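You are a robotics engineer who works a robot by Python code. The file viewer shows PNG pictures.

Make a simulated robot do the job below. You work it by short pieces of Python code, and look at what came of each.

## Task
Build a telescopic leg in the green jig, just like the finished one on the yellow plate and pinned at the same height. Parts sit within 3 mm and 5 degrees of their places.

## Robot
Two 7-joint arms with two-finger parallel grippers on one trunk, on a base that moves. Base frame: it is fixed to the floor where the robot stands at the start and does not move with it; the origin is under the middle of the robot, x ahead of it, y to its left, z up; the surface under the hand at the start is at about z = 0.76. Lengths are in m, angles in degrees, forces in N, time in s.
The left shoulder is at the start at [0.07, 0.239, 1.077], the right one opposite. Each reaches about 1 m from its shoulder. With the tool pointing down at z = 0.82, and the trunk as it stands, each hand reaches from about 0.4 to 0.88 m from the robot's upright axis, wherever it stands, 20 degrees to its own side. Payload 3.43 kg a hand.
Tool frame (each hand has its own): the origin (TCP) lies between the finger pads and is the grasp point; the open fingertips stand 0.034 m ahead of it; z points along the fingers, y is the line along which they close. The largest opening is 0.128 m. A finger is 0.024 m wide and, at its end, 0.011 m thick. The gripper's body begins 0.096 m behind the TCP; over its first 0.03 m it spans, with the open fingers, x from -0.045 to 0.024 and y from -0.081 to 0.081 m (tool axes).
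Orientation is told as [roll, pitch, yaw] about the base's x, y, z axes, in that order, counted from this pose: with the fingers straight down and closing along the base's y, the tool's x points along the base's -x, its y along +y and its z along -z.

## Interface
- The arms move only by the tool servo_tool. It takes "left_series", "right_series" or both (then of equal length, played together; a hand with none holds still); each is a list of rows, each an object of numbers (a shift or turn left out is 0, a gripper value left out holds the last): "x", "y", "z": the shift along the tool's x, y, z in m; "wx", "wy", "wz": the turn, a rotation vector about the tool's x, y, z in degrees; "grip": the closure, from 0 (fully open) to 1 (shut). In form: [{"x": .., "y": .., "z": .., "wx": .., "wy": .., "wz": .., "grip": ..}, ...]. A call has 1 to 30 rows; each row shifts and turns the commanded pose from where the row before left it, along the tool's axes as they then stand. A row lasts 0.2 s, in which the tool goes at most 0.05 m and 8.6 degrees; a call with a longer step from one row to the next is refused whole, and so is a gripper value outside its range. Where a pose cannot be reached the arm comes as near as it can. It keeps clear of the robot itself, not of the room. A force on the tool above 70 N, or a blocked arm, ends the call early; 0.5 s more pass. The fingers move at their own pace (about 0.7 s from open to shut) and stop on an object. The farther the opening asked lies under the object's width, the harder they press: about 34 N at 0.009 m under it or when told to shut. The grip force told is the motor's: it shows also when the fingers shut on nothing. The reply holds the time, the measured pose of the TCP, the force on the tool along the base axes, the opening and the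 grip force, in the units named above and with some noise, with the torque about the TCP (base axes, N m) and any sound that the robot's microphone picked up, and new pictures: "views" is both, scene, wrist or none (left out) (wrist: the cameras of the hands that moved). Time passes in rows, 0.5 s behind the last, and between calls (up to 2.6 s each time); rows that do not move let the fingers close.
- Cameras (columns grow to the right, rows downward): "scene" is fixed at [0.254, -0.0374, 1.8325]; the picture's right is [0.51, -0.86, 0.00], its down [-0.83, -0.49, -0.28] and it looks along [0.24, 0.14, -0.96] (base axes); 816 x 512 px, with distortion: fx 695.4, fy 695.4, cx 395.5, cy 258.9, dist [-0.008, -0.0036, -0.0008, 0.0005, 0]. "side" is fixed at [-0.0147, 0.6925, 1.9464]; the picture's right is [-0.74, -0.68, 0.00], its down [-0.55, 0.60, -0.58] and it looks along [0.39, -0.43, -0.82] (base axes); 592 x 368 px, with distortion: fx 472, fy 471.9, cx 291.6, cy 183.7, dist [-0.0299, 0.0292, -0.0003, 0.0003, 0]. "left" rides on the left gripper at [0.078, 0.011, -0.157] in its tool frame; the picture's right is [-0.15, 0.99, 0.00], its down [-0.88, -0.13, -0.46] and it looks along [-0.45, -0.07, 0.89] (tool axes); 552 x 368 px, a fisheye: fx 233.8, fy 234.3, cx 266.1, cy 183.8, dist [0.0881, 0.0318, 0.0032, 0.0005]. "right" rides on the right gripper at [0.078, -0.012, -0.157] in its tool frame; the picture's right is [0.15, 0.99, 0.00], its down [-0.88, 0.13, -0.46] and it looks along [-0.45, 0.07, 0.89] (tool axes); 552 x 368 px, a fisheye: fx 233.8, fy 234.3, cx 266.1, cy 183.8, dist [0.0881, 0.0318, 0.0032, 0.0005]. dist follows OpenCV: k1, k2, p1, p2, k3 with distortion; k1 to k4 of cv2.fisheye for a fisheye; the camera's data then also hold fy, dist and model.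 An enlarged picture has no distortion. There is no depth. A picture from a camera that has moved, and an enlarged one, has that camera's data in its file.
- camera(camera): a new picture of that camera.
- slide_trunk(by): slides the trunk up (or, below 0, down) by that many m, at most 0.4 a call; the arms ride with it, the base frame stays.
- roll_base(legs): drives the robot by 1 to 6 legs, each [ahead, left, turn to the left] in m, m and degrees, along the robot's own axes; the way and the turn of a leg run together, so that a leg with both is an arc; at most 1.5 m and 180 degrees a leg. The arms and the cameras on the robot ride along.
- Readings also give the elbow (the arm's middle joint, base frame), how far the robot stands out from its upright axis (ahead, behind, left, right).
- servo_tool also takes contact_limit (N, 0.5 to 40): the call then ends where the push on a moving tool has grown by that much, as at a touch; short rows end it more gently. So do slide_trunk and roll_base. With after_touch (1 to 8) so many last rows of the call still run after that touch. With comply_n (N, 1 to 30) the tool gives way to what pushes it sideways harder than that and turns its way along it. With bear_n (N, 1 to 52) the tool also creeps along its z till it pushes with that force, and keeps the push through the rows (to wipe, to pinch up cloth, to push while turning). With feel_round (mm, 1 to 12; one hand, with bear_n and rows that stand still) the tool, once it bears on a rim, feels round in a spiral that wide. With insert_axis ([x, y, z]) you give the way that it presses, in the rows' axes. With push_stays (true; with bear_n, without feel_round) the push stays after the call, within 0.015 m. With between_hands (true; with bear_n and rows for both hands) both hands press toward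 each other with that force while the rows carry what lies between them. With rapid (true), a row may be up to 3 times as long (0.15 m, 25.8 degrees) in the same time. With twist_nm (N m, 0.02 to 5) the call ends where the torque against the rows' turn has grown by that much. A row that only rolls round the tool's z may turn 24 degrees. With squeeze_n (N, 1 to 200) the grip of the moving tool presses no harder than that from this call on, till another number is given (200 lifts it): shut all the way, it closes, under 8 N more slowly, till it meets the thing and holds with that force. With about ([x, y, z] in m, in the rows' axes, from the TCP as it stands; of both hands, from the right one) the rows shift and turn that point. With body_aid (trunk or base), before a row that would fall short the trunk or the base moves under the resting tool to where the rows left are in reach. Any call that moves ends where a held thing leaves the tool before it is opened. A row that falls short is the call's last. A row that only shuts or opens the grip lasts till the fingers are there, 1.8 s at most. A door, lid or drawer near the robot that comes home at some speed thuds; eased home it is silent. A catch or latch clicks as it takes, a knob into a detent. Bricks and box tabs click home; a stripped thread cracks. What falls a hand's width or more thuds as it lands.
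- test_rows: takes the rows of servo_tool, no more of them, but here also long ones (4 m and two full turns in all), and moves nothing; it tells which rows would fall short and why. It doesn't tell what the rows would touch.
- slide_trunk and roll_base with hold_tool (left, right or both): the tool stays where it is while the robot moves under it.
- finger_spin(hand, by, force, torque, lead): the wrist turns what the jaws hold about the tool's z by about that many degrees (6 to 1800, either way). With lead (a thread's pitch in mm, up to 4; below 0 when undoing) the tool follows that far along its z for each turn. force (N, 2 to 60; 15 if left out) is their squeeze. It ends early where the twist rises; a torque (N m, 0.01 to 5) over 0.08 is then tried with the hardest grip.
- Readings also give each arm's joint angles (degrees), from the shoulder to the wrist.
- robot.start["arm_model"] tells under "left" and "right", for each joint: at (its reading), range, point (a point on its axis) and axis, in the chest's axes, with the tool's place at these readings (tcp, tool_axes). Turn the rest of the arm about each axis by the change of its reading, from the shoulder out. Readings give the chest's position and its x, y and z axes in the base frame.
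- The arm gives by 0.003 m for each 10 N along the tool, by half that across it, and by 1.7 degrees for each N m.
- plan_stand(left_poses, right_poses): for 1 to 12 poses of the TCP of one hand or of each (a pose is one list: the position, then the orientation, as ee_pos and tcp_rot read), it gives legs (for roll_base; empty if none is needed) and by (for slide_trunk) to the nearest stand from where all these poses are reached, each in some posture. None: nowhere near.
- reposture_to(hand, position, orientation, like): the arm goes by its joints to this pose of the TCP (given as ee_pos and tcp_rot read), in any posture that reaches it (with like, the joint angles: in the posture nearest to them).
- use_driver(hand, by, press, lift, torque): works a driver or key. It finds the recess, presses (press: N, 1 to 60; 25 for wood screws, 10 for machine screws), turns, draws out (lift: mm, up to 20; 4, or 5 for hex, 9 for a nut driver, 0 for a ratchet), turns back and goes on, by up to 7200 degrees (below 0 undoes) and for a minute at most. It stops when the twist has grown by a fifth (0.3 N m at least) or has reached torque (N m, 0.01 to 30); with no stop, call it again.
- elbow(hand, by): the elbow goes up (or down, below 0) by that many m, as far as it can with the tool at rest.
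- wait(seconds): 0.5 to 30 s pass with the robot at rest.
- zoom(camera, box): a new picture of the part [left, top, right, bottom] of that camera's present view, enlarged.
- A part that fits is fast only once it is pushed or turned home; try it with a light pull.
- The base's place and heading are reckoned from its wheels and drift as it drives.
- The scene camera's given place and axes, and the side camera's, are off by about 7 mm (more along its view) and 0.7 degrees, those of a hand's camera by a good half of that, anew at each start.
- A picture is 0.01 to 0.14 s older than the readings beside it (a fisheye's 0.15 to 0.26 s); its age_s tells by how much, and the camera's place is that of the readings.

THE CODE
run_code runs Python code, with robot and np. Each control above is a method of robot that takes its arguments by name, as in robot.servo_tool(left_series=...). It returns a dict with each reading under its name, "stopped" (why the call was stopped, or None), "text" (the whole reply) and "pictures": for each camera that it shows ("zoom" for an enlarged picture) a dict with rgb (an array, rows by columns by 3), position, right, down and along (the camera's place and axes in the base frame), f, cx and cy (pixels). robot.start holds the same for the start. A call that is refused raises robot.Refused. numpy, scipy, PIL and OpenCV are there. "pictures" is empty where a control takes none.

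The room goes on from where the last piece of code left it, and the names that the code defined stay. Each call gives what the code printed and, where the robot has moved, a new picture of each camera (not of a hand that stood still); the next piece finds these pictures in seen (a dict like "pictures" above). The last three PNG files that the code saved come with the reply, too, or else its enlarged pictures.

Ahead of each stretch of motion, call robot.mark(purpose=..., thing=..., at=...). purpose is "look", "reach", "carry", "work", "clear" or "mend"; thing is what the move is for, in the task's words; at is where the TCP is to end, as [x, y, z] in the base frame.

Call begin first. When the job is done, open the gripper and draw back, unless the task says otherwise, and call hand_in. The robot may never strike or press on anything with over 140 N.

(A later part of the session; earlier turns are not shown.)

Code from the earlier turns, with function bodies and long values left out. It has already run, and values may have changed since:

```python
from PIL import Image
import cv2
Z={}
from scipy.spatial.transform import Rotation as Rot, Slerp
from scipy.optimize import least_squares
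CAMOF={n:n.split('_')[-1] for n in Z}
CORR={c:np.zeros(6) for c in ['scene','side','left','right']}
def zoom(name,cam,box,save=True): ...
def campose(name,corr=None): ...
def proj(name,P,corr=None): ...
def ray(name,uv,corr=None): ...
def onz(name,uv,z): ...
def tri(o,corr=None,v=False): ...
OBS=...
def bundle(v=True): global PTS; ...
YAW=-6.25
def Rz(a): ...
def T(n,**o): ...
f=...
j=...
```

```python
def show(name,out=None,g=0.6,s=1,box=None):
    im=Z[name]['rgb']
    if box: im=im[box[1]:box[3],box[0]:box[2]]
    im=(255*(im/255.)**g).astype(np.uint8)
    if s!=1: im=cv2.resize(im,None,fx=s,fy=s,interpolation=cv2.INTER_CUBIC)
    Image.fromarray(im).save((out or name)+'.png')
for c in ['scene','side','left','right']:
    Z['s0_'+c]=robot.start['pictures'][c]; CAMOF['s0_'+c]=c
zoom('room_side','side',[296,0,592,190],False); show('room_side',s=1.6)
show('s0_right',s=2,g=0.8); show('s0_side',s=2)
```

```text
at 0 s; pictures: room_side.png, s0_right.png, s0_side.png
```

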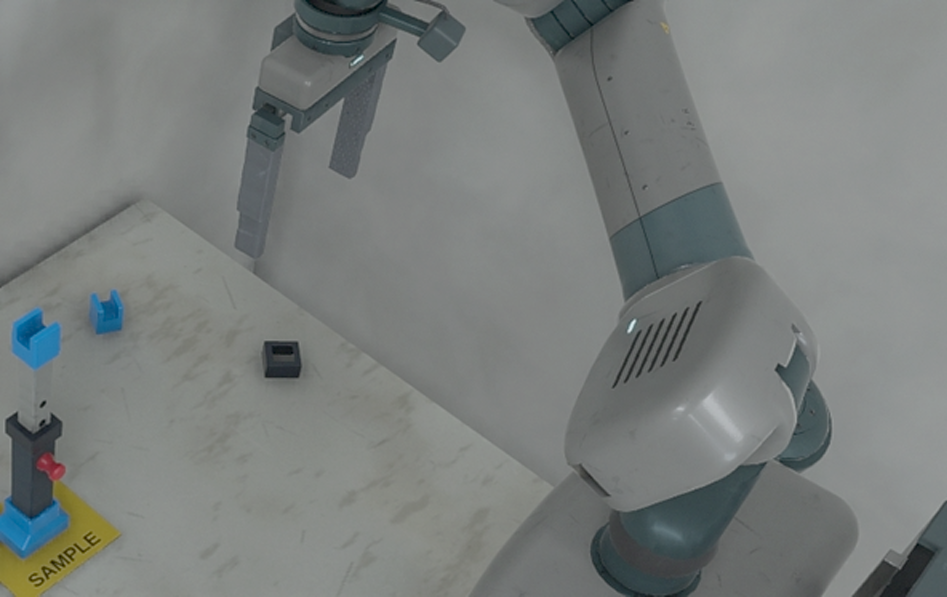

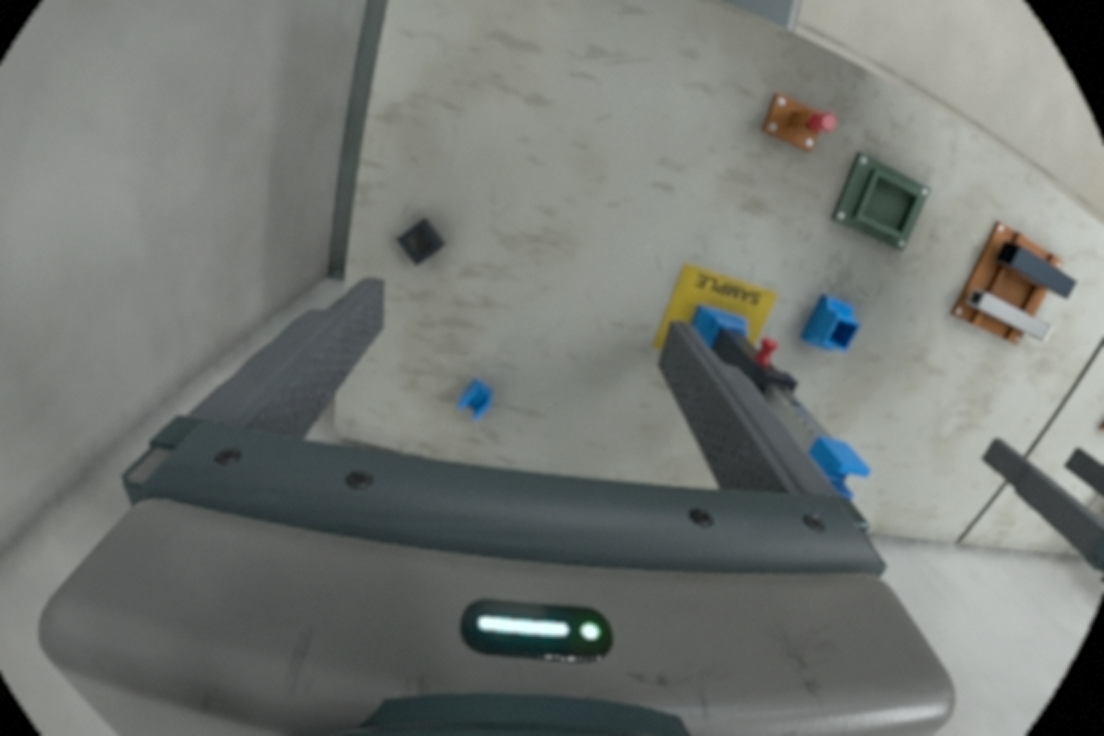

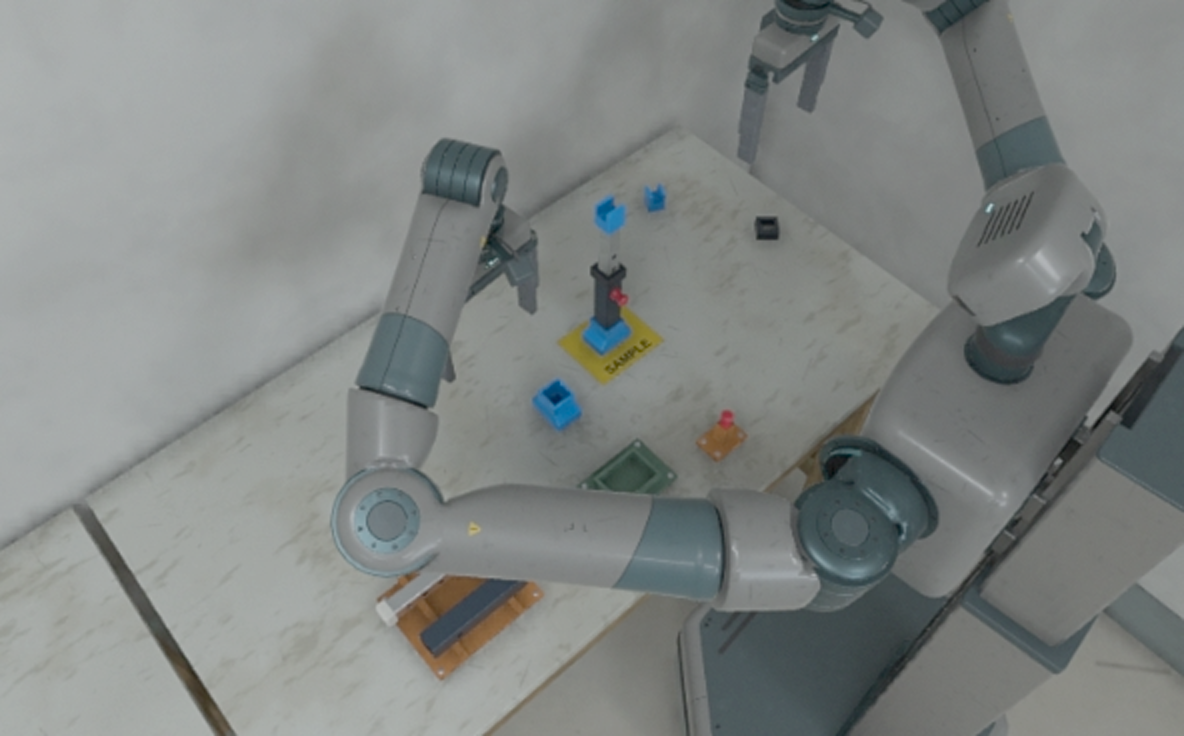

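```python
def ray(name,uv,corr=None):
    R,t=campose(name,corr); p=Z[name]
    K=np.array([[p['f'],0,p['cx']],[0,p.get('fy',p['f']),p['cy']],[0,0,1.]]); pt=np.array([[uv]],float)
    if p.get('model')=='fisheye': x,y=cv2.fisheye.undistortPoints(pt,K,np.array(p['dist'],float))[0,0]
    elif 'dist' in p: x,y=cv2.undistortPoints(pt,K,np.array(p['dist'],float))[0,0]
    else: x,y=(uv[0]-p['cx'])/p['f'],(uv[1]-p['cy'])/p['f']
    d=R@np.array([x,y,1]); return t,d/np.linalg.norm(d)
for z in (0.06,0.1,0.15):
    print(z,[Rz(-YAW)@onz('s0_scene',u,z) for u in [(757,420),(708,511)]],[Rz(-YAW)@onz('s0_right',u,z) for u in [(184,0),(165,136)]])
print('table corner',onz('room_side',(143/1.6,200/1.6),.756),'edge',onz('s0_scene',(100,265),.756),onz('s0_scene',(310,430),.756),'back',onz('s0_scene',(340,0),.756),onz('s0_scene',(755,265),.756))
c=[T('col a',collar_scene=(285,170),head_side=(451,260),collar_right=(221,123)),T('col b',collar_scene=(490,126),head_side=(445,209),collar_right=(159,169)),
T('col c',collar_scene=(555,341),head_side=(517,208),collar_right=(108,102)),T('col d',collar_scene=(348,383),head_side=(524,259),collar_right=(169,56))]
print(np.mean(c,0))
h=[T('head a',head_scene=(290,240),head_side=(100,146),collar_right=(335,488)),T('head b',head_scene=(451,157),head_side=(82,110),collar_right=(302,526)),
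T('head c',head_scene=(560,324),head_side=(134,100),collar_right=(259,495))]
print((h[0]+h[2])/2)
AM=robot.start['arm_model']
CH=np.array(robot.start['chest position']); CA=np.array(robot.start['chest axes']).T
def fk(hand,q,full=False):
    m=AM[hand]; R=np.eye(3); t=np.zeros(3); pts=[];axs=[]
    for i in range(7):
        a=np.array(m['axis'][i]); a=a/np.linalg.norm(a); p=np.array(m['point'][i])
        pts.append(CH+CA@(R@p+t)); axs.append(CA@R@a)
        Ri=Rot.from_rotvec(a*np.radians(q[i]-m['at'][i])).as_matrix()
        t=t+R@(p-Ri@p); R=R@Ri
    P=CH+CA@(R@np.array(m['tcp'])+t); Rt=CA@R@np.array(m['tool_axes']).T
    return (P,Rt,np.array(pts),np.array(axs)) if full else (P,Rt)
for hnd in ('left','right'): print(fk(hnd,robot.start[hnd+'_joint angles'],True)[:3])
print(robot.start['text'])
```

```text
0.06 [array([ 0.8676, -0.6597,  0.06  ]), array([ 0.6081, -0.6672,  0.06  ])] [array([ 0.1684, -0.6613,  0.06  ]), array([ 0.8666, -0.6569,  0.06  ])]
0.1 [array([ 0.8539, -0.6451,  0.1   ]), array([ 0.6002, -0.6524,  0.1   ])] [array([ 0.1766, -0.6457,  0.1   ]), array([ 0.8518, -0.6415,  0.1   ])]
0.15 [array([ 0.8366, -0.6269,  0.15  ]), array([ 0.5903, -0.634 ,  0.15  ])] [array([ 0.1869, -0.6262,  0.15  ]), array([ 0.8332, -0.6222,  0.15  ])]
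table corner [ 0.7954 -0.4506  0.756 ] edge [0.277  0.5371 0.756 ] [0.2287 0.1041 0.756 ] back [0.8998 0.4626 0.756 ] [ 0.8065 -0.3771  0.756 ]
col a [ 0.5135 -0.3153  0.7745] jigframe [ 0.5448 -0.2575  0.7745] {'collar_scene': [-0.9, -0.3], 'head_side': [2.0, 0.9], 'collar_right': [0.2, 2.5]}
col b [ 0.539  -0.3437  0.7729] jigframe [ 0.5732 -0.283   0.7729] {'collar_scene': [-1.8, -0.2], 'head_side': [0.5, 0.2], 'collar_right': [-0.4, 0.8]}
col c [ 0.5104 -0.3675  0.7752] jigframe [ 0.5474 -0.3097  0.7752] {'collar_scene': [-2.6, -3.3], 'head_side': [0.9, 0.3], 'collar_right': [-0.9, 0.2]}
col d [ 0.4859 -0.3397  0.776 ] jigframe [ 0.52   -0.2848  0.776 ] {'collar_scene': [1.9, -2.8], 'head_side': [1.4, 0.6], 'collar_right': [0.6, 0.5]}
[ 0.5122 -0.3415  0.7747]
head a [ 0.6905 -0.2421  0.7917] jigframe [ 0.7128 -0.1655  0.7917] {'head_scene': [-0.1, 4.9], 'head_side': [-0.3, 0.5], 'collar_right': [0.0, 1.4]}
head b [ 0.7158 -0.2574  0.791 ] jigframe [ 0.7396 -0.178   0.791 ] {'head_scene': [-1.7, -1.2], 'head_side': [-0.4, -0.9], 'collar_right': [-0.2, -1.0]}
head c [ 0.7003 -0.2821  0.7904] jigframe [ 0.7268 -0.2041  0.7904] {'head_scene': [-3.4, -3.1], 'head_side': [0.1, -0.5], 'collar_right': [-0.8, -0.7]}
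[ 0.6954 -0.2621  0.7911]
(array([0.5377, 0.2649, 1.0553]), array([[-1.    , -0.0013,  0.0014],
       [-0.0013,  1.    ,  0.0002],
       [-0.0014,  0.0002, -1.    ]]), array([[0.0704, 0.1637, 1.0769],
       [0.0704, 0.2398, 1.077 ],
       [0.1589, 0.332 , 1.0911],
       [0.3847, 0.5259, 1.1398],
       [0.452 , 0.4535, 1.1937],
       [0.5374, 0.2648, 1.2912],
       [0.5374, 0.2648, 1.2363]]))
(array([ 0.4684, -0.2235,  1.1108]), array([[-1.    ,  0.0022,  0.0016],
       [ 0.0022,  1.    ,  0.0004],
       [-0.0016,  0.0004, -1.    ]]), array([[ 0.0704, -0.1629,  1.077 ],
       [ 0.0704, -0.2391,  1.077 ],
       [ 0.1596, -0.3272,  1.1054],
       [ 0.3834, -0.5109,  1.19  ],
       [ 0.4289, -0.4271,  1.2496],
       [ 0.4679, -0.2235,  1.3468],
       [ 0.468 , -0.2235,  1.2918]]))
time_s: 0.0
left_ee_pos: [0.5418, 0.2647, 1.0527]
left_tcp_rot: [0.1, 0.1, 0.0]
left_contact_force: [-0.4, 0.1, 0.0]
left_torque: [0.01, 0.04, -0.01]
left_opening: 0.1277
left_grip_force: 0.0
left_joint angles: [99.1, 45.8, -67.8, 106.7, -74.5, 115.2, -114.3]
left_elbow: [0.3863, 0.5253, 1.1401]
right_ee_pos: [0.4717, -0.2238, 1.1099]
right_tcp_rot: [0.0, 0.1, -0.2]
right_contact_force: [-0.2, -0.1, 0.7]
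right_torque: [-0.01, -0.02, -0.01]
right_opening: 0.128
right_grip_force: 0.1
right_joint angles: [107.7, 43.3, -67.4, 113.4, -62.1, 115.1, -100.8]
right_elbow: [0.3809, -0.5087, 1.1934]
trunk travel left (down, up): [-0.557, 0.383]
robot x, y, heading: [0.0001, 0.0034, 0.1]
stands out: [0.595, 0.299, 0.607, 0.591]
chest position: [0.0047, 0.0005, 1.0766]
chest axes: [[1.0, 0.0, -0.0039], [0.0, 1.0, -0.0001], [0.0039, 0.0001, 1.0]]
at 0 s; pictures: none, as the robot has not moved
```

```python
R0=np.diag([-1.,1,-1]); RJ=Rz(YAW)
def Rx(a): return Rot.from_euler('x',a,degrees=True).as_matrix()
def Ry(a): return Rot.from_euler('y',a,degrees=True).as_matrix()
def rpy2R(r): return Rot.from_euler('xyz',r,degrees=True).as_matrix()@R0
def R2rpy(R): return Rot.from_matrix(R@R0).as_euler('xyz',degrees=True)
def Rzx(z,x):
    z=np.array(z,float);z/=np.linalg.norm(z);x=np.array(x,float);x-=z*(x@z);x/=np.linalg.norm(x);return np.array([x,np.cross(z,x),z]).T
def pl(P,R): return [float(v) for v in list(P)+list(R2rpy(R))]
KL={'A':([.530,.162,.815],Rz(-8)@R0),'B':([.371,.185,.82],Rz(83.75)@R0),
'C':([.39,.51,.80],RJ@Rzx([0,-1,-1],[0,-1,1])),'D':([.372,.2,.90],RJ@Rzx([0,-1,-1],[0,1,-1])),
'E':([.449,.385,.80],RJ@Rzx([0,0,-1],[0,1,0])),'F0':([.373,.203,1.11],RJ@Rzx([0,-1,0],[0,0,-1])),'F':([.373,.203,.94],RJ@Rzx([0,-1,0],[0,0,-1])),
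'G':([.315,.039,.84],Rz(83.75)@R0),'H0':([.28,.195,.886],RJ@Rzx([1,0,0],[0,1,0])),'H':([.325,.19,.886],RJ@Rzx([1,0,0],[0,1,0]))}
KR={'col':([.512,-.3415,.793],Rz(42)@R0),'head':([.695,-.262,.795],Rz(-31)@R0),'jig':([.371,.185,.95],Rz(83.75)@R0),'jigup':([.371,.185,1.07],Rz(83.75)@R0)}
import warnings; warnings.filterwarnings('ignore')
for k,(P,R) in KL.items(): print(k,robot.plan_stand(left_poses=[pl(P,R)])['text'])
for k,(P,R) in KR.items(): print(k,robot.plan_stand(right_poses=[pl(P,R)])['text'])
print(robot.plan_stand(left_poses=[pl(*v) for v in KL.values()],right_poses=[pl(*v) for v in KR.values()]))
def row(P0,Ra,P1,Rb,g=None):
    d=Ra.T@(np.array(P1)-np.array(P0)); w=Rot.from_matrix(Ra.T@Rb).as_rotvec(degrees=True)
    r=dict(zip(['x','y','z','wx','wy','wz'],[float(v) for v in list(d)+list(w)]))
    if g is not None: r['grip']=float(g)
    return r
seq=[(robot.start['left_ee_pos'],rpy2R(robot.start['left_tcp_rot']))]+list(KL.values())[:7]
print(robot.test_rows(left_series=[row(*a,*b) for a,b in zip(seq,seq[1:])]))
```

```text
A legs: []
by: 0.0
B legs: []
by: -0.1
C legs: []
by: 0.0
D legs: []
by: 0.0
E legs: []
by: 0.0
F0 legs: []
by: 0.0
F legs: []
by: 0.0
G legs: []
by: 0.0
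H0 legs: []
by: 0.2
H legs: []
by: 0.2
col legs: []
by: 0.0
head legs: [[0.075, 0.0, 0.0]]
by: 0.0
jig legs: []
by: 0.0
jigup legs: []
by: 0.0
{'stopped': None, 'text': 'legs: [[0.075, 0.0, 0.0]]\nby: 0.2', 'legs': [[0.075, 0.0, 0.0]], 'by': 0.2, 'pictures': {}}
{'stopped': None, 'text': 'left hand would fall short: row 2, 3, 4, 5, 6, 7 (row 2: joint 4 at its end (1 is at the shoulder); short by 0.005 m and 2.0 degrees; another posture of the arm reaches the last pose; with body_aid the robot looks for a place from which the rows are in reach)', 'left hand would fall short': 'row 2, 3, 4, 5, 6, 7 (row 2: joint 4 at its end (1 is at the shoulder); short by 0.005 m and 2.0 degrees; another posture of the arm reaches the last pose; with body_aid the robot looks for a place from which the rows are in reach)', 'pictures': {}}
at 0 s; pictures: scene, side
```

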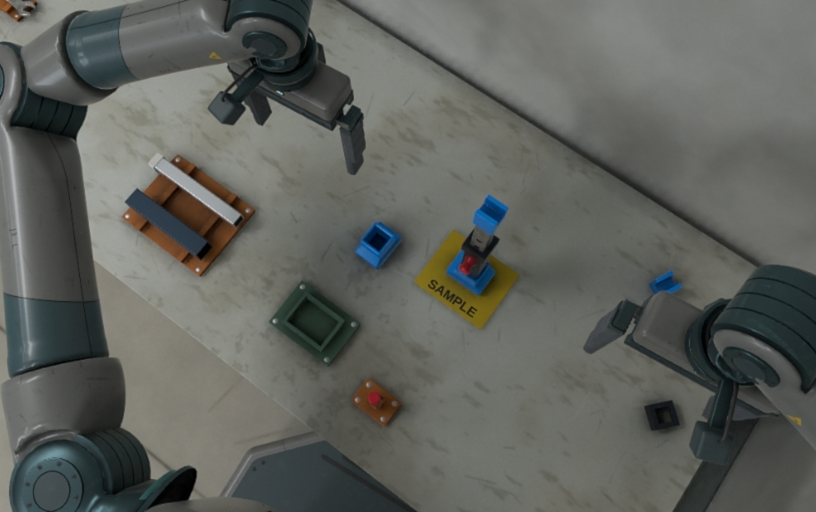

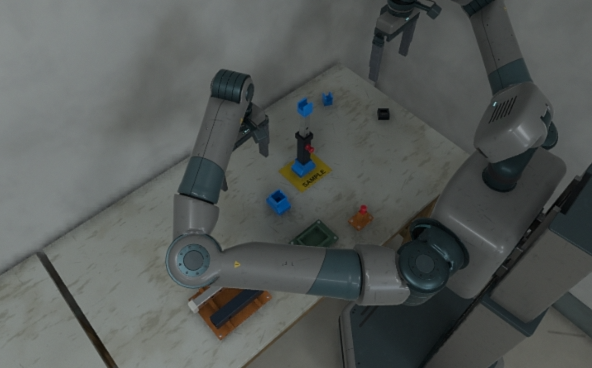

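```python
def ik_step(hand,q,P,R,off=np.zeros(3),it=25):
    rg=np.array(AM[hand]['range']); q=np.array(q,float)
    for k in range(it):
        p,Rt,pts,axs=fk(hand,q,True)
        e=np.r_[np.array(P)-off-p,0.3*Rot.from_matrix(R@Rt.T).as_rotvec()]
        if np.linalg.norm(e)<2e-4: break
        J=np.r_[np.cross(axs,p-pts).T,0.3*axs.T]; W=np.ones(7)
        for _ in range(3):
            Jw=J*W; dq=np.degrees(Jw.T@np.linalg.solve(Jw@Jw.T+1e-4*np.eye(6),e))
            bad=((q+dq>rg[:,1])&(q>=rg[:,1]-1e-6))|((q+dq<rg[:,0])&(q<=rg[:,0]+1e-6))
            if not (bad&(W>0)).any(): break
            W[bad]=0
        dq*=min(1,10/max(1e-9,np.abs(dq).max()))
        q=np.clip(q+dq,rg[:,0],rg[:,1])
    return q,np.linalg.norm(e)
def sim(hand,q,poses,off=np.zeros(3),v=True):
    p,R=fk(hand,q); p=p+off
    for n,(P1,R1) in poses:
        w=Rot.from_matrix(R.T@R1).as_rotvec(); N=int(max(np.linalg.norm(P1-p)/.03,np.degrees(np.linalg.norm(w))/8))+1; em=0
        for s in np.arange(1,N+1)/N:
            q,e=ik_step(hand,q,p+(P1-p)*s,R@Rot.from_rotvec(w*s).as_matrix(),off); em=max(em,e)
        p,R=np.array(P1),R1
        if v: print(' ',n,np.round(q),'err',round(em,4),'elbow',np.round(fk(hand,q,True)[2][3]+off,2))
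    return q
C=KL['C'][1]
LP=[('A',KL['A']),('B',KL['B']),('C',KL['C']),('C90',([.38,.35,.95],C@Rz(-90))),('D',KL['D']),('E',KL['E']),('F0',KL['F0']),('F',KL['F']),('G0',([.3,.15,1.0],Rz(-20)@R0)),('G',([.315,.039,.84],Rz(83.75)@R0)),('H0',([.28,.195,.886],RJ@Rzx([1,0,0],[0,-1,0]))),('H',([.325,.19,.886],RJ@Rzx([1,0,0],[0,-1,0])))]
for off in ([0,0,.1],[0,0,.22],[-.15,0,.1],[-.15,0,.2]):
    print(off); off=np.array(off)
    sim('left',robot.start['left_joint angles'],[('S',(robot.start['left_ee_pos'],R0))]+LP,off)
    sim('right',robot.start['right_joint angles'],[('S',(robot.start['right_ee_pos'],R0)),('col',([.512,-.3415,.793],Rz(-48)@R0)),('jig',([.371,.185,.95],Rz(-6)@R0)),('head',([.695,-.262,.795],Rz(-31)@R0)),('jig',([.371,.185,.98],Rz(-96)@R0)),('up',([.371,.185,1.07],Rz(-96)@R0))],off)
```

```text
[0, 0, 0.1]
  S [  90.   49.  -71.  113.  -83.  107. -115.] err 0.0 elbow [0.38 0.54 1.19]
  A [  70.   38.  -83.  113. -107.   91. -114.] err 0.0 elbow [0.41 0.48 1.06]
  B [  56.   44.  -75.  141. -113.  102.   -5.] err 0.0 elbow [0.35 0.52 1.  ]
  C [  39.   86.  -69.   90.  -45.   70. -114.] err 0.0002 elbow [0.12 0.67 1.14]
  C90 [ 49.  90. -59. 122. -51.  65.  13.] err 0.0 elbow [0.1  0.67 1.17]
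  D [ 51.  73. -67. 135. -76.  53. 132.] err 0.0 elbow [0.2  0.64 1.09]
  E [  57.   70.  -75.  123. -108.   83.  137.] err 0.0 elbow [0.22 0.63 1.09]
  F0 [ 50.  82. -59. 130.  -7.  49.  86.] err 0.0 elbow [0.15 0.66 1.14]
  F [ 35.  74. -67. 119. -12.  52.  65.] err 0.0 elbow [0.16 0.64 1.07]
  G0 [ 170.  -23. -147.  144.   24.   21.  172.] err 0.1474 elbow [0.17 0.06 1.55]
  G [  40.   23.  -63.  138.   58. -115.  172.] err 0.0907 elbow [0.34 0.38 0.88]
  H0 [  29.   41. -133.  144.  -97. -115.  172.] err 0.1059 elbow [0.22 0.5  0.87]
  H [-49.  13. -15. 144. -86. -13. 172.] err 0.021 elbow [-0.23  0.33  0.88]
  S [  98.   47.  -71.  122.  -71.  108. -101.] err 0.0 elbow [ 0.38 -0.53  1.23]
  col [  68.   60.  -85.  114. -106.   82.  -77.] err 0.0 elbow [ 0.3  -0.59  1.09]
  jig [ 83. -11. -83. 106. -95. 100. -59.] err 0.0 elbow [ 0.48 -0.13  1.13]
  head [  73.   35.  -84.   77. -102.   84. -107.] err 0.0 elbow [ 0.42 -0.46  1.08]
  jig [ 82. -12. -77. 105. -94. 106.  31.] err 0.0 elbow [ 0.48 -0.12  1.12]
  up [ 89. -13. -69. 102. -86. 111.  32.] err 0.0 elbow [ 0.48 -0.11  1.18]
[0, 0, 0.22]
  S [  79.   50.  -76.  115.  -94.   98. -116.] err 0.0 elbow [0.36 0.55 1.25]
  A [  60.   36.  -88.  104. -117.   81. -118.] err 0.0 elbow [0.39 0.46 1.12]
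  B [  39.   44.  -75.  130. -131.   96.  -17.] err 0.0 elbow [0.29 0.51 1.04]
  C [  25.   75.  -62.   77.  -48.   68. -122.] err 0.0001 elbow [0.14 0.65 1.18]
  C90 [ 38.  85. -65. 116. -57.  55.   3.] err 0.0 elbow [0.12 0.66 1.25]
  D [ 43.  69. -76. 126. -84.  44. 122.] err 0.0 elbow [0.2  0.63 1.17]
  E [  50.   65.  -83.  113. -118.   70.  136.] err 0.0 elbow [0.24 0.61 1.16]
  F0 [ 37.  77. -64. 124. -11.  51.  71.] err 0.0 elbow [0.16 0.65 1.21]
  F [ 27.  65. -69. 105. -15.  58.  55.] err 0.0 elbow [0.17 0.62 1.12]
  G0 [ -12.    5.   -7.  144. -164.  115.  172.] err 0.189 elbow [0.02 0.27 0.87]
  G [ -14.  -23.   44.  144. -164.  115.  172.] err 0.3825 elbow [-0.    0.09  0.9 ]
  H0 [-53. -23.  16. 126. -64.  38. 147.] err 0.3638 elbow [-0.23  0.08  1.03]
  H [-47. -20.  12. 126. -70.  31. 152.] err 0.0 elbow [-0.21  0.1   1.  ]
  S [  86.   49.  -76.  128.  -85.  100. -101.] err 0.0 elbow [ 0.37 -0.54  1.28]
  col [  56.   55.  -86.  104. -115.   72.  -80.] err 0.0 elbow [ 0.3  -0.57  1.15]
  jig [  68.   -9.  -89.  103. -110.   99.  -64.] err 0.0 elbow [ 0.46 -0.14  1.14]
  head [  64.   31.  -84.   66. -108.   74. -112.] err 0.0 elbow [ 0.42 -0.43  1.13]
  jig [  62.  -11.  -79.  104. -115.  111.   24.] err 0.0 elbow [ 0.44 -0.13  1.11]
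  up [  71.  -13.  -73.  106. -104.  115.   29.] err 0.0002 elbow [ 0.46 -0.11  1.17]
[-0.15, 0, 0.1]
  S [  91.   36.  -74.   80.  -92.  107. -136.] err 0.0 elbow [0.29 0.46 1.19]
  A [  73.   28.  -81.   81. -105.   88. -136.] err 0.0 elbow [0.3  0.41 1.07]
  B [  62.   40.  -73.  116. -110.   97.  -25.] err 0.0 elbow [0.23 0.49 1.02]
  C [  47.   65.  -56.   63.  -59.   89. -107.] err 0.0001 elbow [0.09 0.62 1.05]
  C90 [ 63.  70. -64.  98. -56.  78.  15.] err 0.0 elbow [0.08 0.63 1.11]
  D [ 69.  61. -79. 110. -65.  58. 120.] err 0.0 elbow [0.15 0.6  1.1 ]
  E [ 77.  56. -93.  96. -99.  77. 125.] err 0.0 elbow [0.18 0.58 1.12]
  F0 [ 62.  65. -63. 105. -13.  59.  95.] err 0.0 elbow [0.11 0.61 1.09]
  F [ 48.  59. -66.  95. -16.  63.  77.] err 0.0 elbow [0.11 0.59 1.02]
  G0 [ 134.   25. -147.  109.  -27.   52.  172.] err 0.17 elbow [0.22 0.4  1.43]
  G [ 121.   -2. -147.  117.  110.  -28.  172.] err 0.245 elbow [0.3  0.2  1.37]
  H0 [  1.  49. -63. 143. -66. -68. 172.] err 0.1416 elbow [-0.06  0.54  0.87]
  H [  7.  47. -61. 139. -59. -66. 171.] err 0.0 elbow [-0.03  0.53  0.87]
  S [  97.   37.  -74.   93.  -83.  110. -122.] err 0.0 elbow [ 0.28 -0.47  1.23]
  col [  71.   45.  -81.   83. -103.   83.  -94.] err 0.0 elbow [ 0.23 -0.52  1.08]
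  jig [ 84.  -8. -82.  83. -97.  98. -84.] err 0.0 elbow [ 0.34 -0.15  1.14]
  head [  78.    9.  -82.   18. -100.   80. -141.] err 0.018 elbow [ 0.34 -0.28  1.09]
  jig [ 84.  -9. -76.  83. -98. 103.   6.] err 0.0023 elbow [ 0.34 -0.14  1.14]
  up [ 91. -10. -71.  80. -92. 109.   6.] err 0.0 elbow [ 0.34 -0.13  1.2 ]
[-0.15, 0, 0.2]
  S [  83.   37.  -76.   82.  -97.   99. -136.] err 0.0 elbow [0.28 0.47 1.24]
  A [  66.   25.  -84.   73. -109.   80. -139.] err 0.0 elbow [0.29 0.39 1.12]
  B [  52.   38.  -74.  109. -120.   91.  -30.] err 0.0 elbow [0.21 0.48 1.07]
  C [  42.   56.  -55.   49.  -62.   87. -118.] err 0.0001 elbow [0.11 0.58 1.1 ]
  C90 [ 53.  67. -64.  94. -59.  72.   7.] err 0.0 elbow [0.08 0.62 1.17]
  D [ 59.  57. -80. 103. -68.  54. 112.] err 0.0 elbow [0.14 0.58 1.15]
  E [  68.   52.  -94.   88. -104.   69.  123.] err 0.0 elbow [0.19 0.56 1.17]
  F0 [ 51.  62. -62. 101. -16.  61.  85.] err 0.0 elbow [0.11 0.6  1.14]
  F [ 40.  53. -65.  83. -19.  69.  69.] err 0.0 elbow [0.11 0.56 1.07]
  G0 [ 120.   28. -147.  106.  -33.   44.  172.] err 0.1766 elbow [0.27 0.43 1.44]
  G [ 60.  23. -87. 112.  62. -92. 172.] err 0.2304 elbow [0.28 0.37 1.08]
  H0 [-31.  16. -16. 127. -78. -16. 172.] err 0.0002 elbow [-0.27  0.35  0.91]
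  H [-23.  18. -20. 124. -68. -21. 165.] err 0.0 elbow [-0.21  0.36  0.89]
  S [  88.   39.  -77.   98.  -90.  102. -122.] err 0.0 elbow [ 0.27 -0.49  1.27]
  col [  63.   41.  -82.   75. -107.   75.  -98.] err 0.0 elbow [ 0.23 -0.5   1.13]
  jig [  75.   -8.  -86.   81. -105.   94.  -86.] err 0.0 elbow [ 0.33 -0.15  1.17]
  head [  71.    8.  -81.   16. -101.   72. -141.] err 0.0417 elbow [ 0.33 -0.27  1.14]
  jig [  74.   -8.  -80.   82. -107.  100.    4.] err 0.025 elbow [ 0.33 -0.15  1.17]
  up [  81.   -9.  -74.   83. -101.  106.    5.] err 0.0 elbow [ 0.33 -0.14  1.22]
at 0 s; pictures: none, as the robot has not moved
```

```python
def tr(hand,seq,h,start=None):
    s=[start or (np.array(robot.start[hand+'_ee_pos']),rpy2R(robot.start[hand+'_tcp_rot']))]+[(np.array(P)-[0,0,h],R) for n,(P,R) in seq]
    return robot.test_rows(**{hand+'_series':[row(*a,*b) for a,b in zip(s,s[1:])]})['text']
el=35
Rpin=RJ@Rzx([0,np.cos(np.radians(el)),-np.sin(np.radians(el))],[0,0,1])
Rins=RJ@Ry(-90)@RJ.T@Rpin
RP=[('S',(robot.start['right_ee_pos'],R0)),('col',([.512,-.3415,.793],Rz(42)@R0)),('v',([.37,-.05,.95],Rz(60)@R0)),('jig',([.371,.185,.96],Rz(83.75)@R0)),('v',([.4,-.1,.95],Rz(60)@R0)),('head',([.695,-.262,.80],Rz(-31)@R0)),('v',([.4,-.1,.98],Rz(40)@R0)),('jig',([.371,.185,1.0],Rz(83.75)@R0)),
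('pinup',([.31,.0,.9],Rpin)),('pin',([.313,.025,.83],Rpin)),('pinup',([.313,.025,.89],Rpin)),('ins0',([.28,.18,.886],Rins)),('ins',([.335,.175,.886],Rins))]
for h in (.1,.15,.2,.25):
    print(h,tr('left',[('S',(robot.start['left_ee_pos'],R0))]+LP[:8],h)); print(h,tr('right',RP,h))
sim('right',robot.start['right_joint angles'],RP,np.array([0,0,.2]))
```

```text
0.1 every row is in reach
0.1 right hand would fall short: row 9, 10, 11, 12, 13 (row 9: joint 4, 7 at its end (1 is at the shoulder); short by 0.119 m and 97.0 degrees; another posture of the arm reaches the last pose; with body_aid the robot looks for a place from which the rows are in reach)
0.15 every row is in reach
0.15 right hand would fall short: row 9, 10, 11, 12, 13 (row 9: joint 4, 7 at its end (1 is at the shoulder); short by 0.114 m and 94.0 degrees; another posture of the arm reaches the last pose; with body_aid the robot looks for a place from which the rows are in reach)
0.2 every row is in reach
0.2 right hand would fall short: row 9, 10, 11, 12, 13 (row 9: joint 4, 7 at its end (1 is at the shoulder); short by 0.101 m and 82.0 degrees; another posture of the arm reaches the last pose; with body_aid the robot looks for a place from which the rows are in reach)
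0.25 every row is in reach
0.25 right hand would fall short: row 9, 10, 11, 12, 13 (row 9: joint 5, 7 at its end (1 is at the shoulder); short by 0.097 m and 80.0 degrees; another posture of the arm reaches the last pose; with body_aid the robot looks for a place from which the rows are in reach)
  S [  88.   49.  -75.  127.  -83.  101. -101.] err 0.0 elbow [ 0.38 -0.54  1.28]
  col [  61.   56.  -90.  106. -113.   71. -168.] err 0.0 elbow [ 0.3  -0.58  1.15]
  v [  71.   23.  -88.  135. -106.   99. -130.] err 0.0 elbow [ 0.46 -0.37  1.15]
  jig [  74.   -9.  -89.  104. -104.   97. -151.] err 0.0 elbow [ 0.47 -0.14  1.16]
  v [  72.   32.  -87.  134. -106.   96. -139.] err 0.0 elbow [ 0.43 -0.44  1.16]
  head [  63.   31.  -78.   69. -111.   80. -112.] err 0.0 elbow [ 0.41 -0.43  1.11]
  v [  73.   31.  -82.  135. -101.  100. -118.] err 0.0 elbow [ 0.44 -0.43  1.17]
  jig [  78.  -10.  -86.  105. -100.   99. -150.] err 0.0 elbow [ 0.48 -0.13  1.19]
  pinup [ 160.  -23. -121.  144. -164.   25. -172.] err 0.3603 elbow [ 0.22 -0.05  1.63]
  pin [ 133.  -23. -132.  144. -164.   48. -172.] err 0.3902 elbow [ 0.37 -0.05  1.52]
  pinup [ 158.  -23. -121.  144. -164.   28. -172.] err 0.3803 elbow [ 0.23 -0.05  1.63]
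  ins0 [ 170.  -23. -116.  144. -164.   35. -172.] err 0.6233 elbow [ 0.15 -0.04  1.65]
  ins [ 170.  -23. -121.  144. -164.   38. -172.] err 0.6227 elbow [ 0.15 -0.05  1.65]
at 0 s; pictures: scene, side
```

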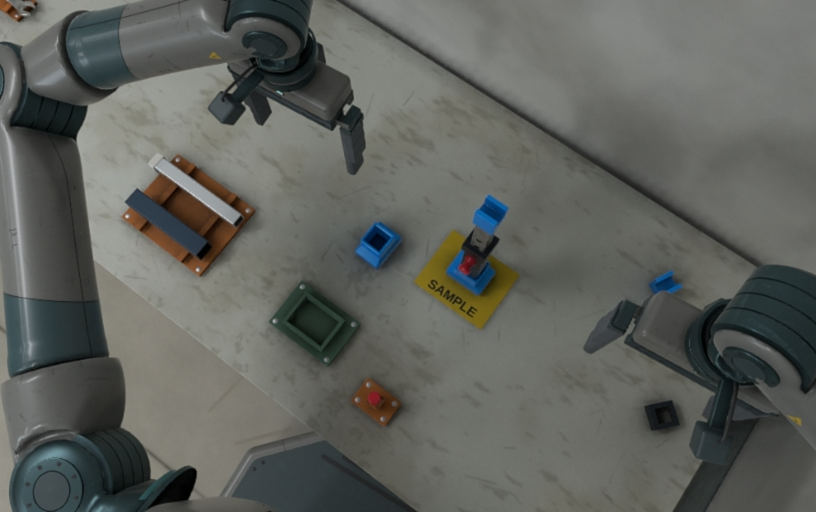

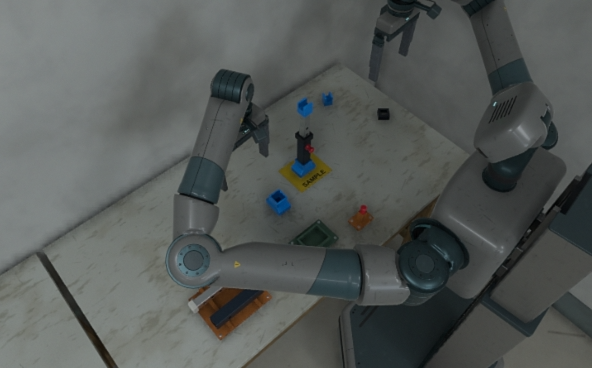

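```python
RP=[('S',(robot.start['right_ee_pos'],R0)),('col',([.512,-.3415,.793],Rz(-48)@R0)),('v',([.37,-.05,.95],Rz(-70)@R0)),('jig',([.371,.185,.96],Rz(-96)@R0)),('v',([.4,-.1,.95],Rz(-70)@R0)),('head',([.695,-.262,.80],Rz(-31)@R0)),('v',([.4,-.1,.98],Rz(-70)@R0)),('jig',([.371,.185,1.0],Rz(-96)@R0)),
('pinup',([.31,.0,.9],Rpin)),('pin',([.313,.025,.83],Rpin)),('pinup',([.313,.025,.89],Rpin)),('ins0',([.28,.18,.886],Rins)),('ins',([.335,.175,.886],Rins))]
for h in (.1,.15,.2,.25):
    print(h,tr('right',RP,h))
sim('right',robot.start['right_joint angles'],RP,np.array([0,0,.2]))
```

```text
0.1 right hand would fall short: row 9, 10, 11, 12, 13 (row 9: joint 4 at its end (1 is at the shoulder); short by 0.087 m and 22.0 degrees; another posture of the arm reaches the last pose; with body_aid the robot looks for a place from which the rows are in reach)
0.15 right hand would fall short: row 9, 10, 11, 12, 13 (row 9: joint 4 at its end (1 is at the shoulder); short by 0.073 m and 19.0 degrees; another posture of the arm reaches the last pose; with body_aid the robot looks for a place from which the rows are in reach)
0.2 right hand would fall short: row 12 (row 12: the arm would meet the robot's body; short by 0.041 m and 23.0 degrees; another posture of the arm reaches the last pose; with body_aid the robot looks for a place from which the rows are in reach)
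0.25 every row is in reach
  S [  88.   49.  -75.  127.  -83.  101. -101.] err 0.0 elbow [ 0.38 -0.54  1.28]
  col [  58.   56.  -86.  106. -114.   73.  -79.] err 0.0 elbow [ 0.3  -0.58  1.14]
  v [  64.   22.  -81.  135. -108.  106.   -2.] err 0.0 elbow [ 0.44 -0.37  1.11]
  jig [  64.  -10.  -81.  104. -112.  109.   25.] err 0.0 elbow [ 0.45 -0.13  1.1 ]
  v [  65.   31.  -79.  134. -107.  103.  -11.] err 0.0 elbow [ 0.42 -0.43  1.12]
  head [  66.   32.  -83.   69. -107.   77. -111.] err 0.0 elbow [ 0.42 -0.44  1.12]
  v [  68.   30.  -77.  135. -102.  104.   -9.] err 0.0 elbow [ 0.43 -0.43  1.14]
  jig [  70.  -11.  -80.  105. -106.  108.   28.] err 0.0 elbow [ 0.46 -0.13  1.14]
  pinup [  34.   47.  -81.  141. -144.   42.    6.] err 0.0001 elbow [ 0.25 -0.53  1.02]
  pin [  30.   42.  -83.  130. -147.   36.    2.] err 0.0 elbow [ 0.24 -0.5   0.98]
  pinup [  34.   42.  -81.  139. -145.   44.    7.] err 0.0 elbow [ 0.26 -0.5   1.  ]
  ins0 [ -27.    4.  -49.  117. -164.    6. -124.] err 0.0001 elbow [-0.11 -0.24  0.89]
  ins [ -21.    3.  -47.  116. -161.   10. -121.] err 0.0 elbow [-0.06 -0.24  0.87]
at 0 s; pictures: scene, side
```

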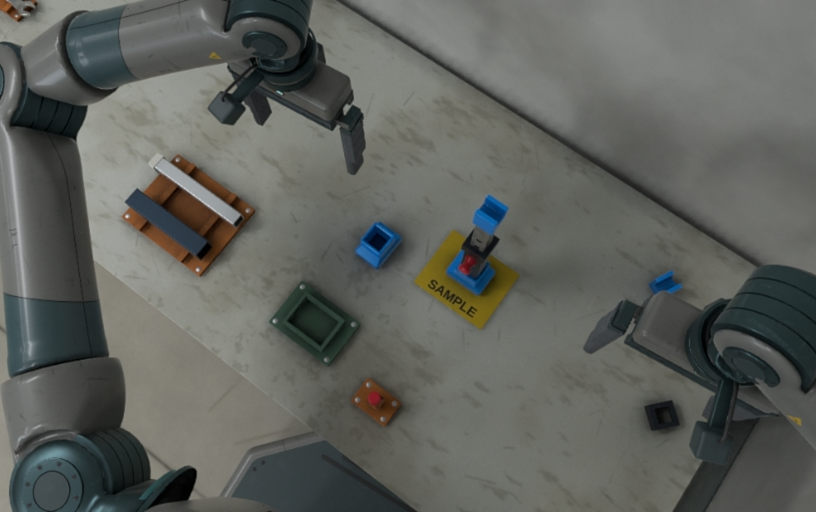

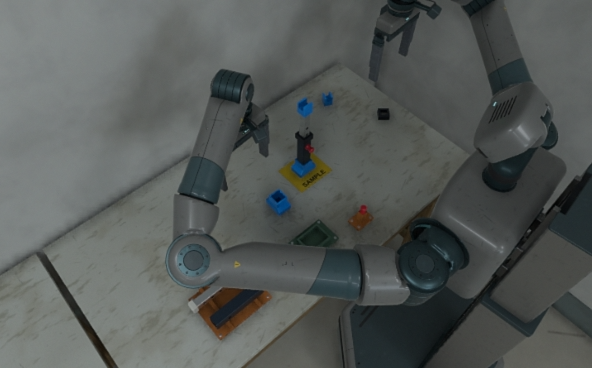

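```python
ST=dict(robot.start); LOG=[]
def upd(r,v=True,hands=('left','right')):
    for k,val in r.items():
        if k not in('pictures',): ST[k]=val
    LOG.append({k:val for k,val in r.items() if k!='pictures'})
    if v:
        print('\n'.join(l for l in r['text'].split('\n') if not l.startswith(('chest axes','stands','trunk travel')+tuple(h+'_' for h in('left','right') if h not in hands))))
    return r
def cur(h): return np.array(ST[h+'_ee_pos']),rpy2R(ST[h+'_tcp_rot'])
robot.mark(purpose='reach',thing='foot of the telescopic leg',at=[0.5418,0.2647,1.0527])
r=upd(robot.slide_trunk(by=0.25,hold_tool='both'))
```

```text
time_s: 4.3
left_ee_pos: [0.5422, 0.2646, 1.0524]
left_tcp_rot: [0.1, 0.1, 0.0]
left_contact_force: [-0.1, 0.3, 0.0]
left_torque: [0.01, -0.04, -0.03]
left_opening: 0.1277
left_grip_force: 0.2
left_joint angles: [76.4, 50.6, -77.3, 115.7, -97.0, 95.5, -116.2]
left_elbow: [0.3604, 0.5494, 1.2609]
right_ee_pos: [0.4715, -0.2241, 1.1094]
right_tcp_rot: [-0.1, 0.2, -0.2]
right_contact_force: [0.6, 0.2, 0.1]
right_torque: [0.0, 0.0, -0.04]
right_opening: 0.128
right_grip_force: 0.0
right_joint angles: [83.8, 49.5, -78.2, 128.8, -88.8, 98.0, -101.0]
right_elbow: [0.3738, -0.545, 1.2991]
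robot x, y, heading: [0.0001, 0.0034, 0.1]
chest position: [0.0056, 0.0001, 1.3255]
at 4 s; pictures: scene, side
```

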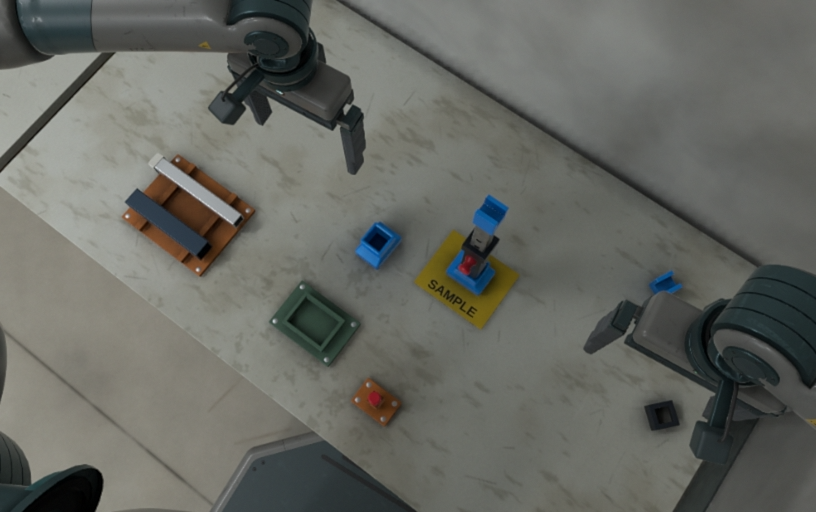

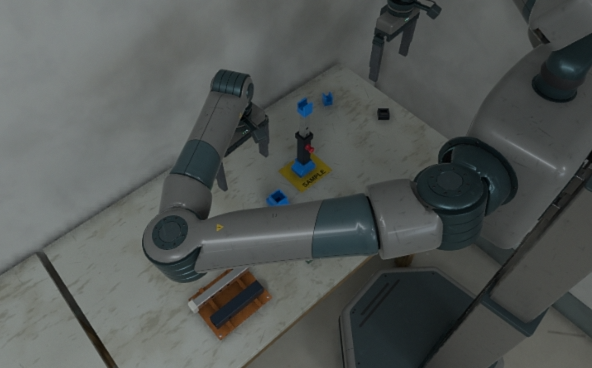

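```python
CH=np.array(ST['chest position'])
def G(opening): return float(np.clip(1-opening/0.128,0,1))
GRIP={'left':0.,'right':0.}
def plan(h,wps,v=0.04,w=7.5,start=None,smooth=0.12,ease=True,N=None):
    """wps: (P,R[,grip]); a rounded polyline with eased ends -> list of (P,R,g)"""
    P,R=start or cur(h); g=GRIP[h]; Ps=[P];Qs=[Rot.from_matrix(R).as_quat()];Gs=[g]
    for wp in wps:
        P1=np.array(wp[0],float);R1=wp[1];g1=wp[2] if len(wp)>2 else g
        wv=Rot.from_matrix(R.T@R1).as_rotvec(); n=max(2,int(20*max(np.linalg.norm(P1-P)/v,np.degrees(np.linalg.norm(wv))/w)))
        for s in np.arange(1,n+1)/n:
            Ps.append(P+(P1-P)*s); q=Rot.from_matrix(R@Rot.from_rotvec(wv*s).as_matrix()).as_quat(); Qs.append(q*np.sign(q@Qs[-1])); Gs.append(g+(g1-g)*s)
        P,R,g=P1,R1,g1
    X=np.c_[np.array(Ps),np.array(Qs),np.array(Gs)]; n=len(X)
    k=min(int(n*smooth),30)
    if k>0 and len(wps)>1:
        Xp=np.r_[2*X[0]-X[k:0:-1],X,2*X[-1]-X[-2:-k-2:-1]]; ker=np.hanning(2*k+3)[1:-1]; ker/=ker.sum()
        X=np.stack([np.convolve(Xp[:,i],ker,'valid') for i in range(8)],1)
    Tn=(n-1)/20; N=N or int(np.ceil(Tn+(2 if ease else 0)))
    sp=np.ones(N)
    if ease:
        for i,f_ in enumerate((1/3,2/3)):
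            if i<N: sp[i]=min(sp[i],f_); sp[N-1-i]=min(sp[N-1-i],f_)
    s=np.cumsum(sp)/sp.sum()*(n-1)
    Y=np.stack([np.interp(s,np.arange(n),X[:,i]) for i in range(8)],1)
    return [(y[:3],Rot.from_quat(y[3:7]).as_matrix(),float(np.clip(y[7],0,1))) for y in Y]
def rows_of(h,ps,start=None):
    P,R=start or cur(h); out=[]; g=GRIP[h]
    for P1,R1,g1 in ps:
        out.append(row(P,R,P1,R1,g1 if abs(g1-g)>1e-6 else None)); P,R,g=P1,R1,g1
    return out
def go(h,wps,v=0.04,w=7.5,test=True,dry=False,ease=True,smooth=0.12,tail=0,**kw):
    ps=plan(h,wps,v,w,ease=ease,smooth=smooth); rows=rows_of(h,ps)+[{'x':0.}]*tail
    assert len(rows)<=30,len(rows)
    if test or dry:
        t=robot.test_rows(**{h+'_series':rows})['text']
        if dry: print(len(rows),t); return ps
        assert t.startswith('every row'),t
    r=robot.servo_tool(**{h+'_series':rows},**kw); GRIP[h]=ps[-1][2]; upd(r,hands=(h,))
    P,R=cur(h); print('rows',len(rows),'off mm',np.round((P-ps[-1][0])*1000,1),'deg',np.round(Rot.from_matrix(R@ps[-1][1].T).as_rotvec(degrees=True),2))
    return r
def grip(h,g,**kw):
    r=robot.servo_tool(**{h+'_series':[{'grip':float(g)}]},**kw); GRIP[h]=g; return upd(r,hands=(h,))
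def mark(p,t,at): robot.mark(purpose=p,thing=t,at=[float(a) for a in at])
Rf=Rz(-8.2)@R0
mark('reach','blue foot',[.5302,.1621,.817])
go('left',[([.532,.172,.92],Rf,G(.07)),([.5302,.1621,.86],Rf,G(.065))])
```

```text
time_s: 7.3
left_ee_pos: [0.5282, 0.1603, 0.861]
left_tcp_rot: [-0.1, -0.2, -8.3]
left_contact_force: [0.0, 0.2, 0.2]
left_torque: [0.0, 0.04, 0.02]
left_opening: 0.0651
left_grip_force: 0.0
left_joint angles: [61.3, 36.3, -87.0, 106.9, -116.6, 83.2, -116.7]
left_elbow: [0.3895, 0.4675, 1.1503]
left joints allow a turn about the tool's z of: [60.0, -310.0]
robot x, y, heading: [0.0001, 0.0034, 0.1]
chest position: [0.0057, -0.0004, 1.3254]
rows 8 off mm [-2.  -1.8  1. ] deg [-0.13 -0.18 -0.1 ]
at 7 s; pictures: scene, left, side
```

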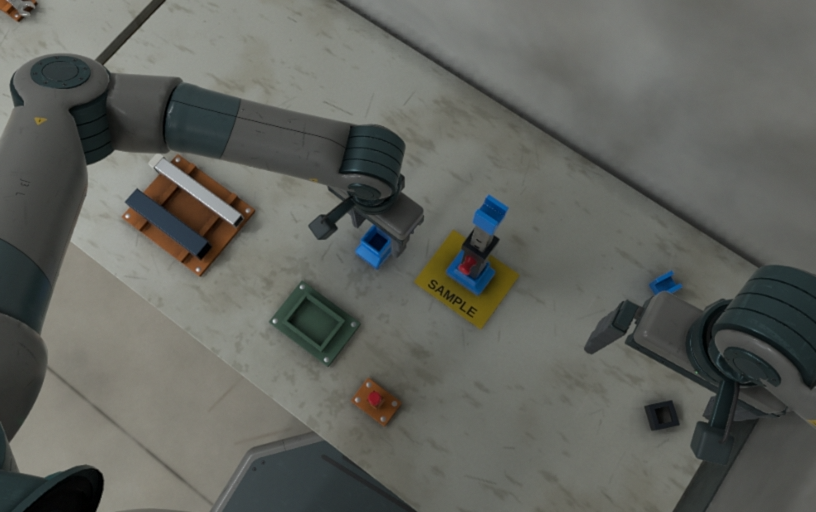

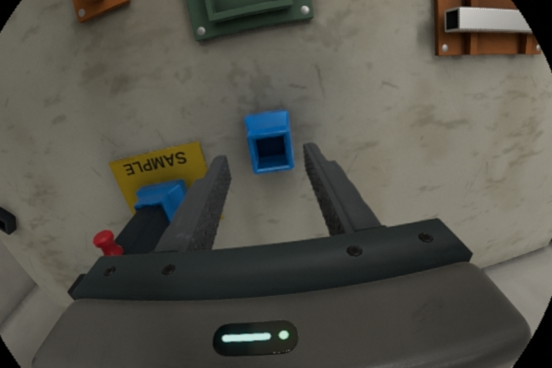

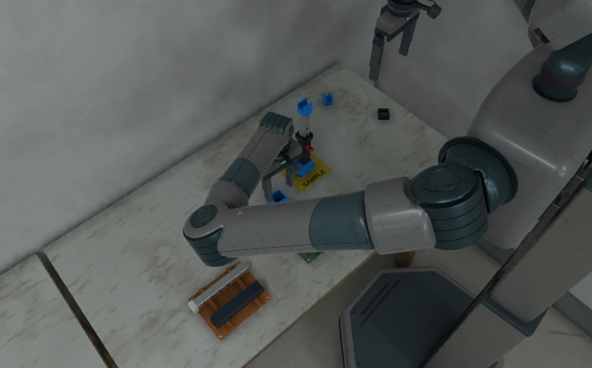

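```python
NS=[0]
def snap(cam):
    NS[0]+=1; n=f'v{NS[0]}_{cam}'; r=robot.camera(camera=cam); Z[n]=r['pictures'][cam]; CAMOF[n]=cam; return n
def zat(name,full,P,half,save=False):
    """zoom on world point P; half in px of the full picture"""
    cam=CAMOF[full]; u,v=proj(full,P); H,W=Z[full]['rgb'].shape[:2]
    return zoom(name,cam,[max(0,u-half),max(0,v-half),min(W,u+half),min(H,v+half)],save)
SCREWS=['jfl','jnl','jfr','jnr','pfl','pnl','pfr','pnr','tfl','tnl','tfr','tnr']
def screws(full,names=SCREWS,add=True):
    tiles=[];H,W=Z[full]['rgb'].shape[:2]; found={}
    for s in names:
        P=PTS[s]; R,t=campose(full)
        if ((P-t)@R[:,2])/np.linalg.norm(P-t)<0.5: continue
        u,v=proj(full,P)
        if not(7<u<W-7 and 7<v<H-7): continue
        n=f'{s}_{full}'; p=zat(n,full,P,min(28,u,v,W-u,H-v)); uv=proj(n,P)
        ring=proj(n,P+0.004*np.c_[np.cos(np.arange(16)/16*6.283),np.sin(np.arange(16)/16*6.283),np.zeros(16)]); A0=cv2.contourArea(ring.astype(np.float32))
        im=cv2.GaussianBlur(p['rgb'],(0,0),1.2).astype(float)+1
        m=(im[...,0]/im[...,1]>0.86) if s[0]=='j' else (im[...,2]/im[...,0]>0.62)
        m=cv2.morphologyEx(m.astype(np.uint8),cv2.MORPH_OPEN,np.ones((3,3),np.uint8))
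        best=None
        for c in cv2.findContours(m,cv2.RETR_LIST,cv2.CHAIN_APPROX_NONE)[0]:
            a=cv2.contourArea(c)
            if len(c)<20 or not 0.6*A0<a<1.8*A0: continue
            e=cv2.fitEllipse(c); d=np.linalg.norm(np.array(e[0])-uv); ea=np.pi*e[1][0]*e[1][1]/4
            q=(c[:,0]-e[0])@Rz(e[2])[:2,:2]/(np.array(e[1])/2); dev=np.std(np.linalg.norm(q,axis=1))
            if dev<0.04 and d<2*np.sqrt(A0) and (best is None or d<best[0]): best=(d,e)
        if best:
            found[s]=(n,best[1][0])
            if add: OBS[s][n]=best[1][0]
            o=p['rgb'].copy(); cv2.ellipse(o,best[1],(255,0,0),1); r=int(1.3*np.sqrt(A0))
            o=cv2.resize(cv2.getRectSubPix(o,(2*r,2*r),best[1][0]),(120,120)); cv2.putText(o,s,(2,12),0,.45,(255,255,0)); tiles.append(o)
    if tiles: Image.fromarray(np.hstack(tiles)).save('screws.png')
    print(full,{s:np.round((onz(n,uv,PTS[s][2])-PTS[s])[:2]*1000,1).tolist() for s,(n,uv) in found.items()})
    return found
r=robot.camera(camera='left'); print(r['text'],r['pictures']['left']['position'],seen['left']['position'])
a=snap('left'); print(Z[a]['position']); screws(a)
zoom('foot2_left','left',[200,100,335,215]); print(Z['foot2_left']['position'])
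zoom('tubes2_left','left',[425,0,545,65])
```

```text
taken [0.4544 0.1824 1.0169] [0.4544 0.1824 1.0169]
[0.4544 0.1824 1.0169]
v1_left {'jfl': [1.1, 1.8], 'jfr': [1.0, 1.3], 'pfr': [0.8, 1.1], 'tfr': [1.5, 2.2]}
[0.4544 0.1824 1.0169]
at 7 s; pictures: screws.png, foot2_left.png, tubes2_left.png
```

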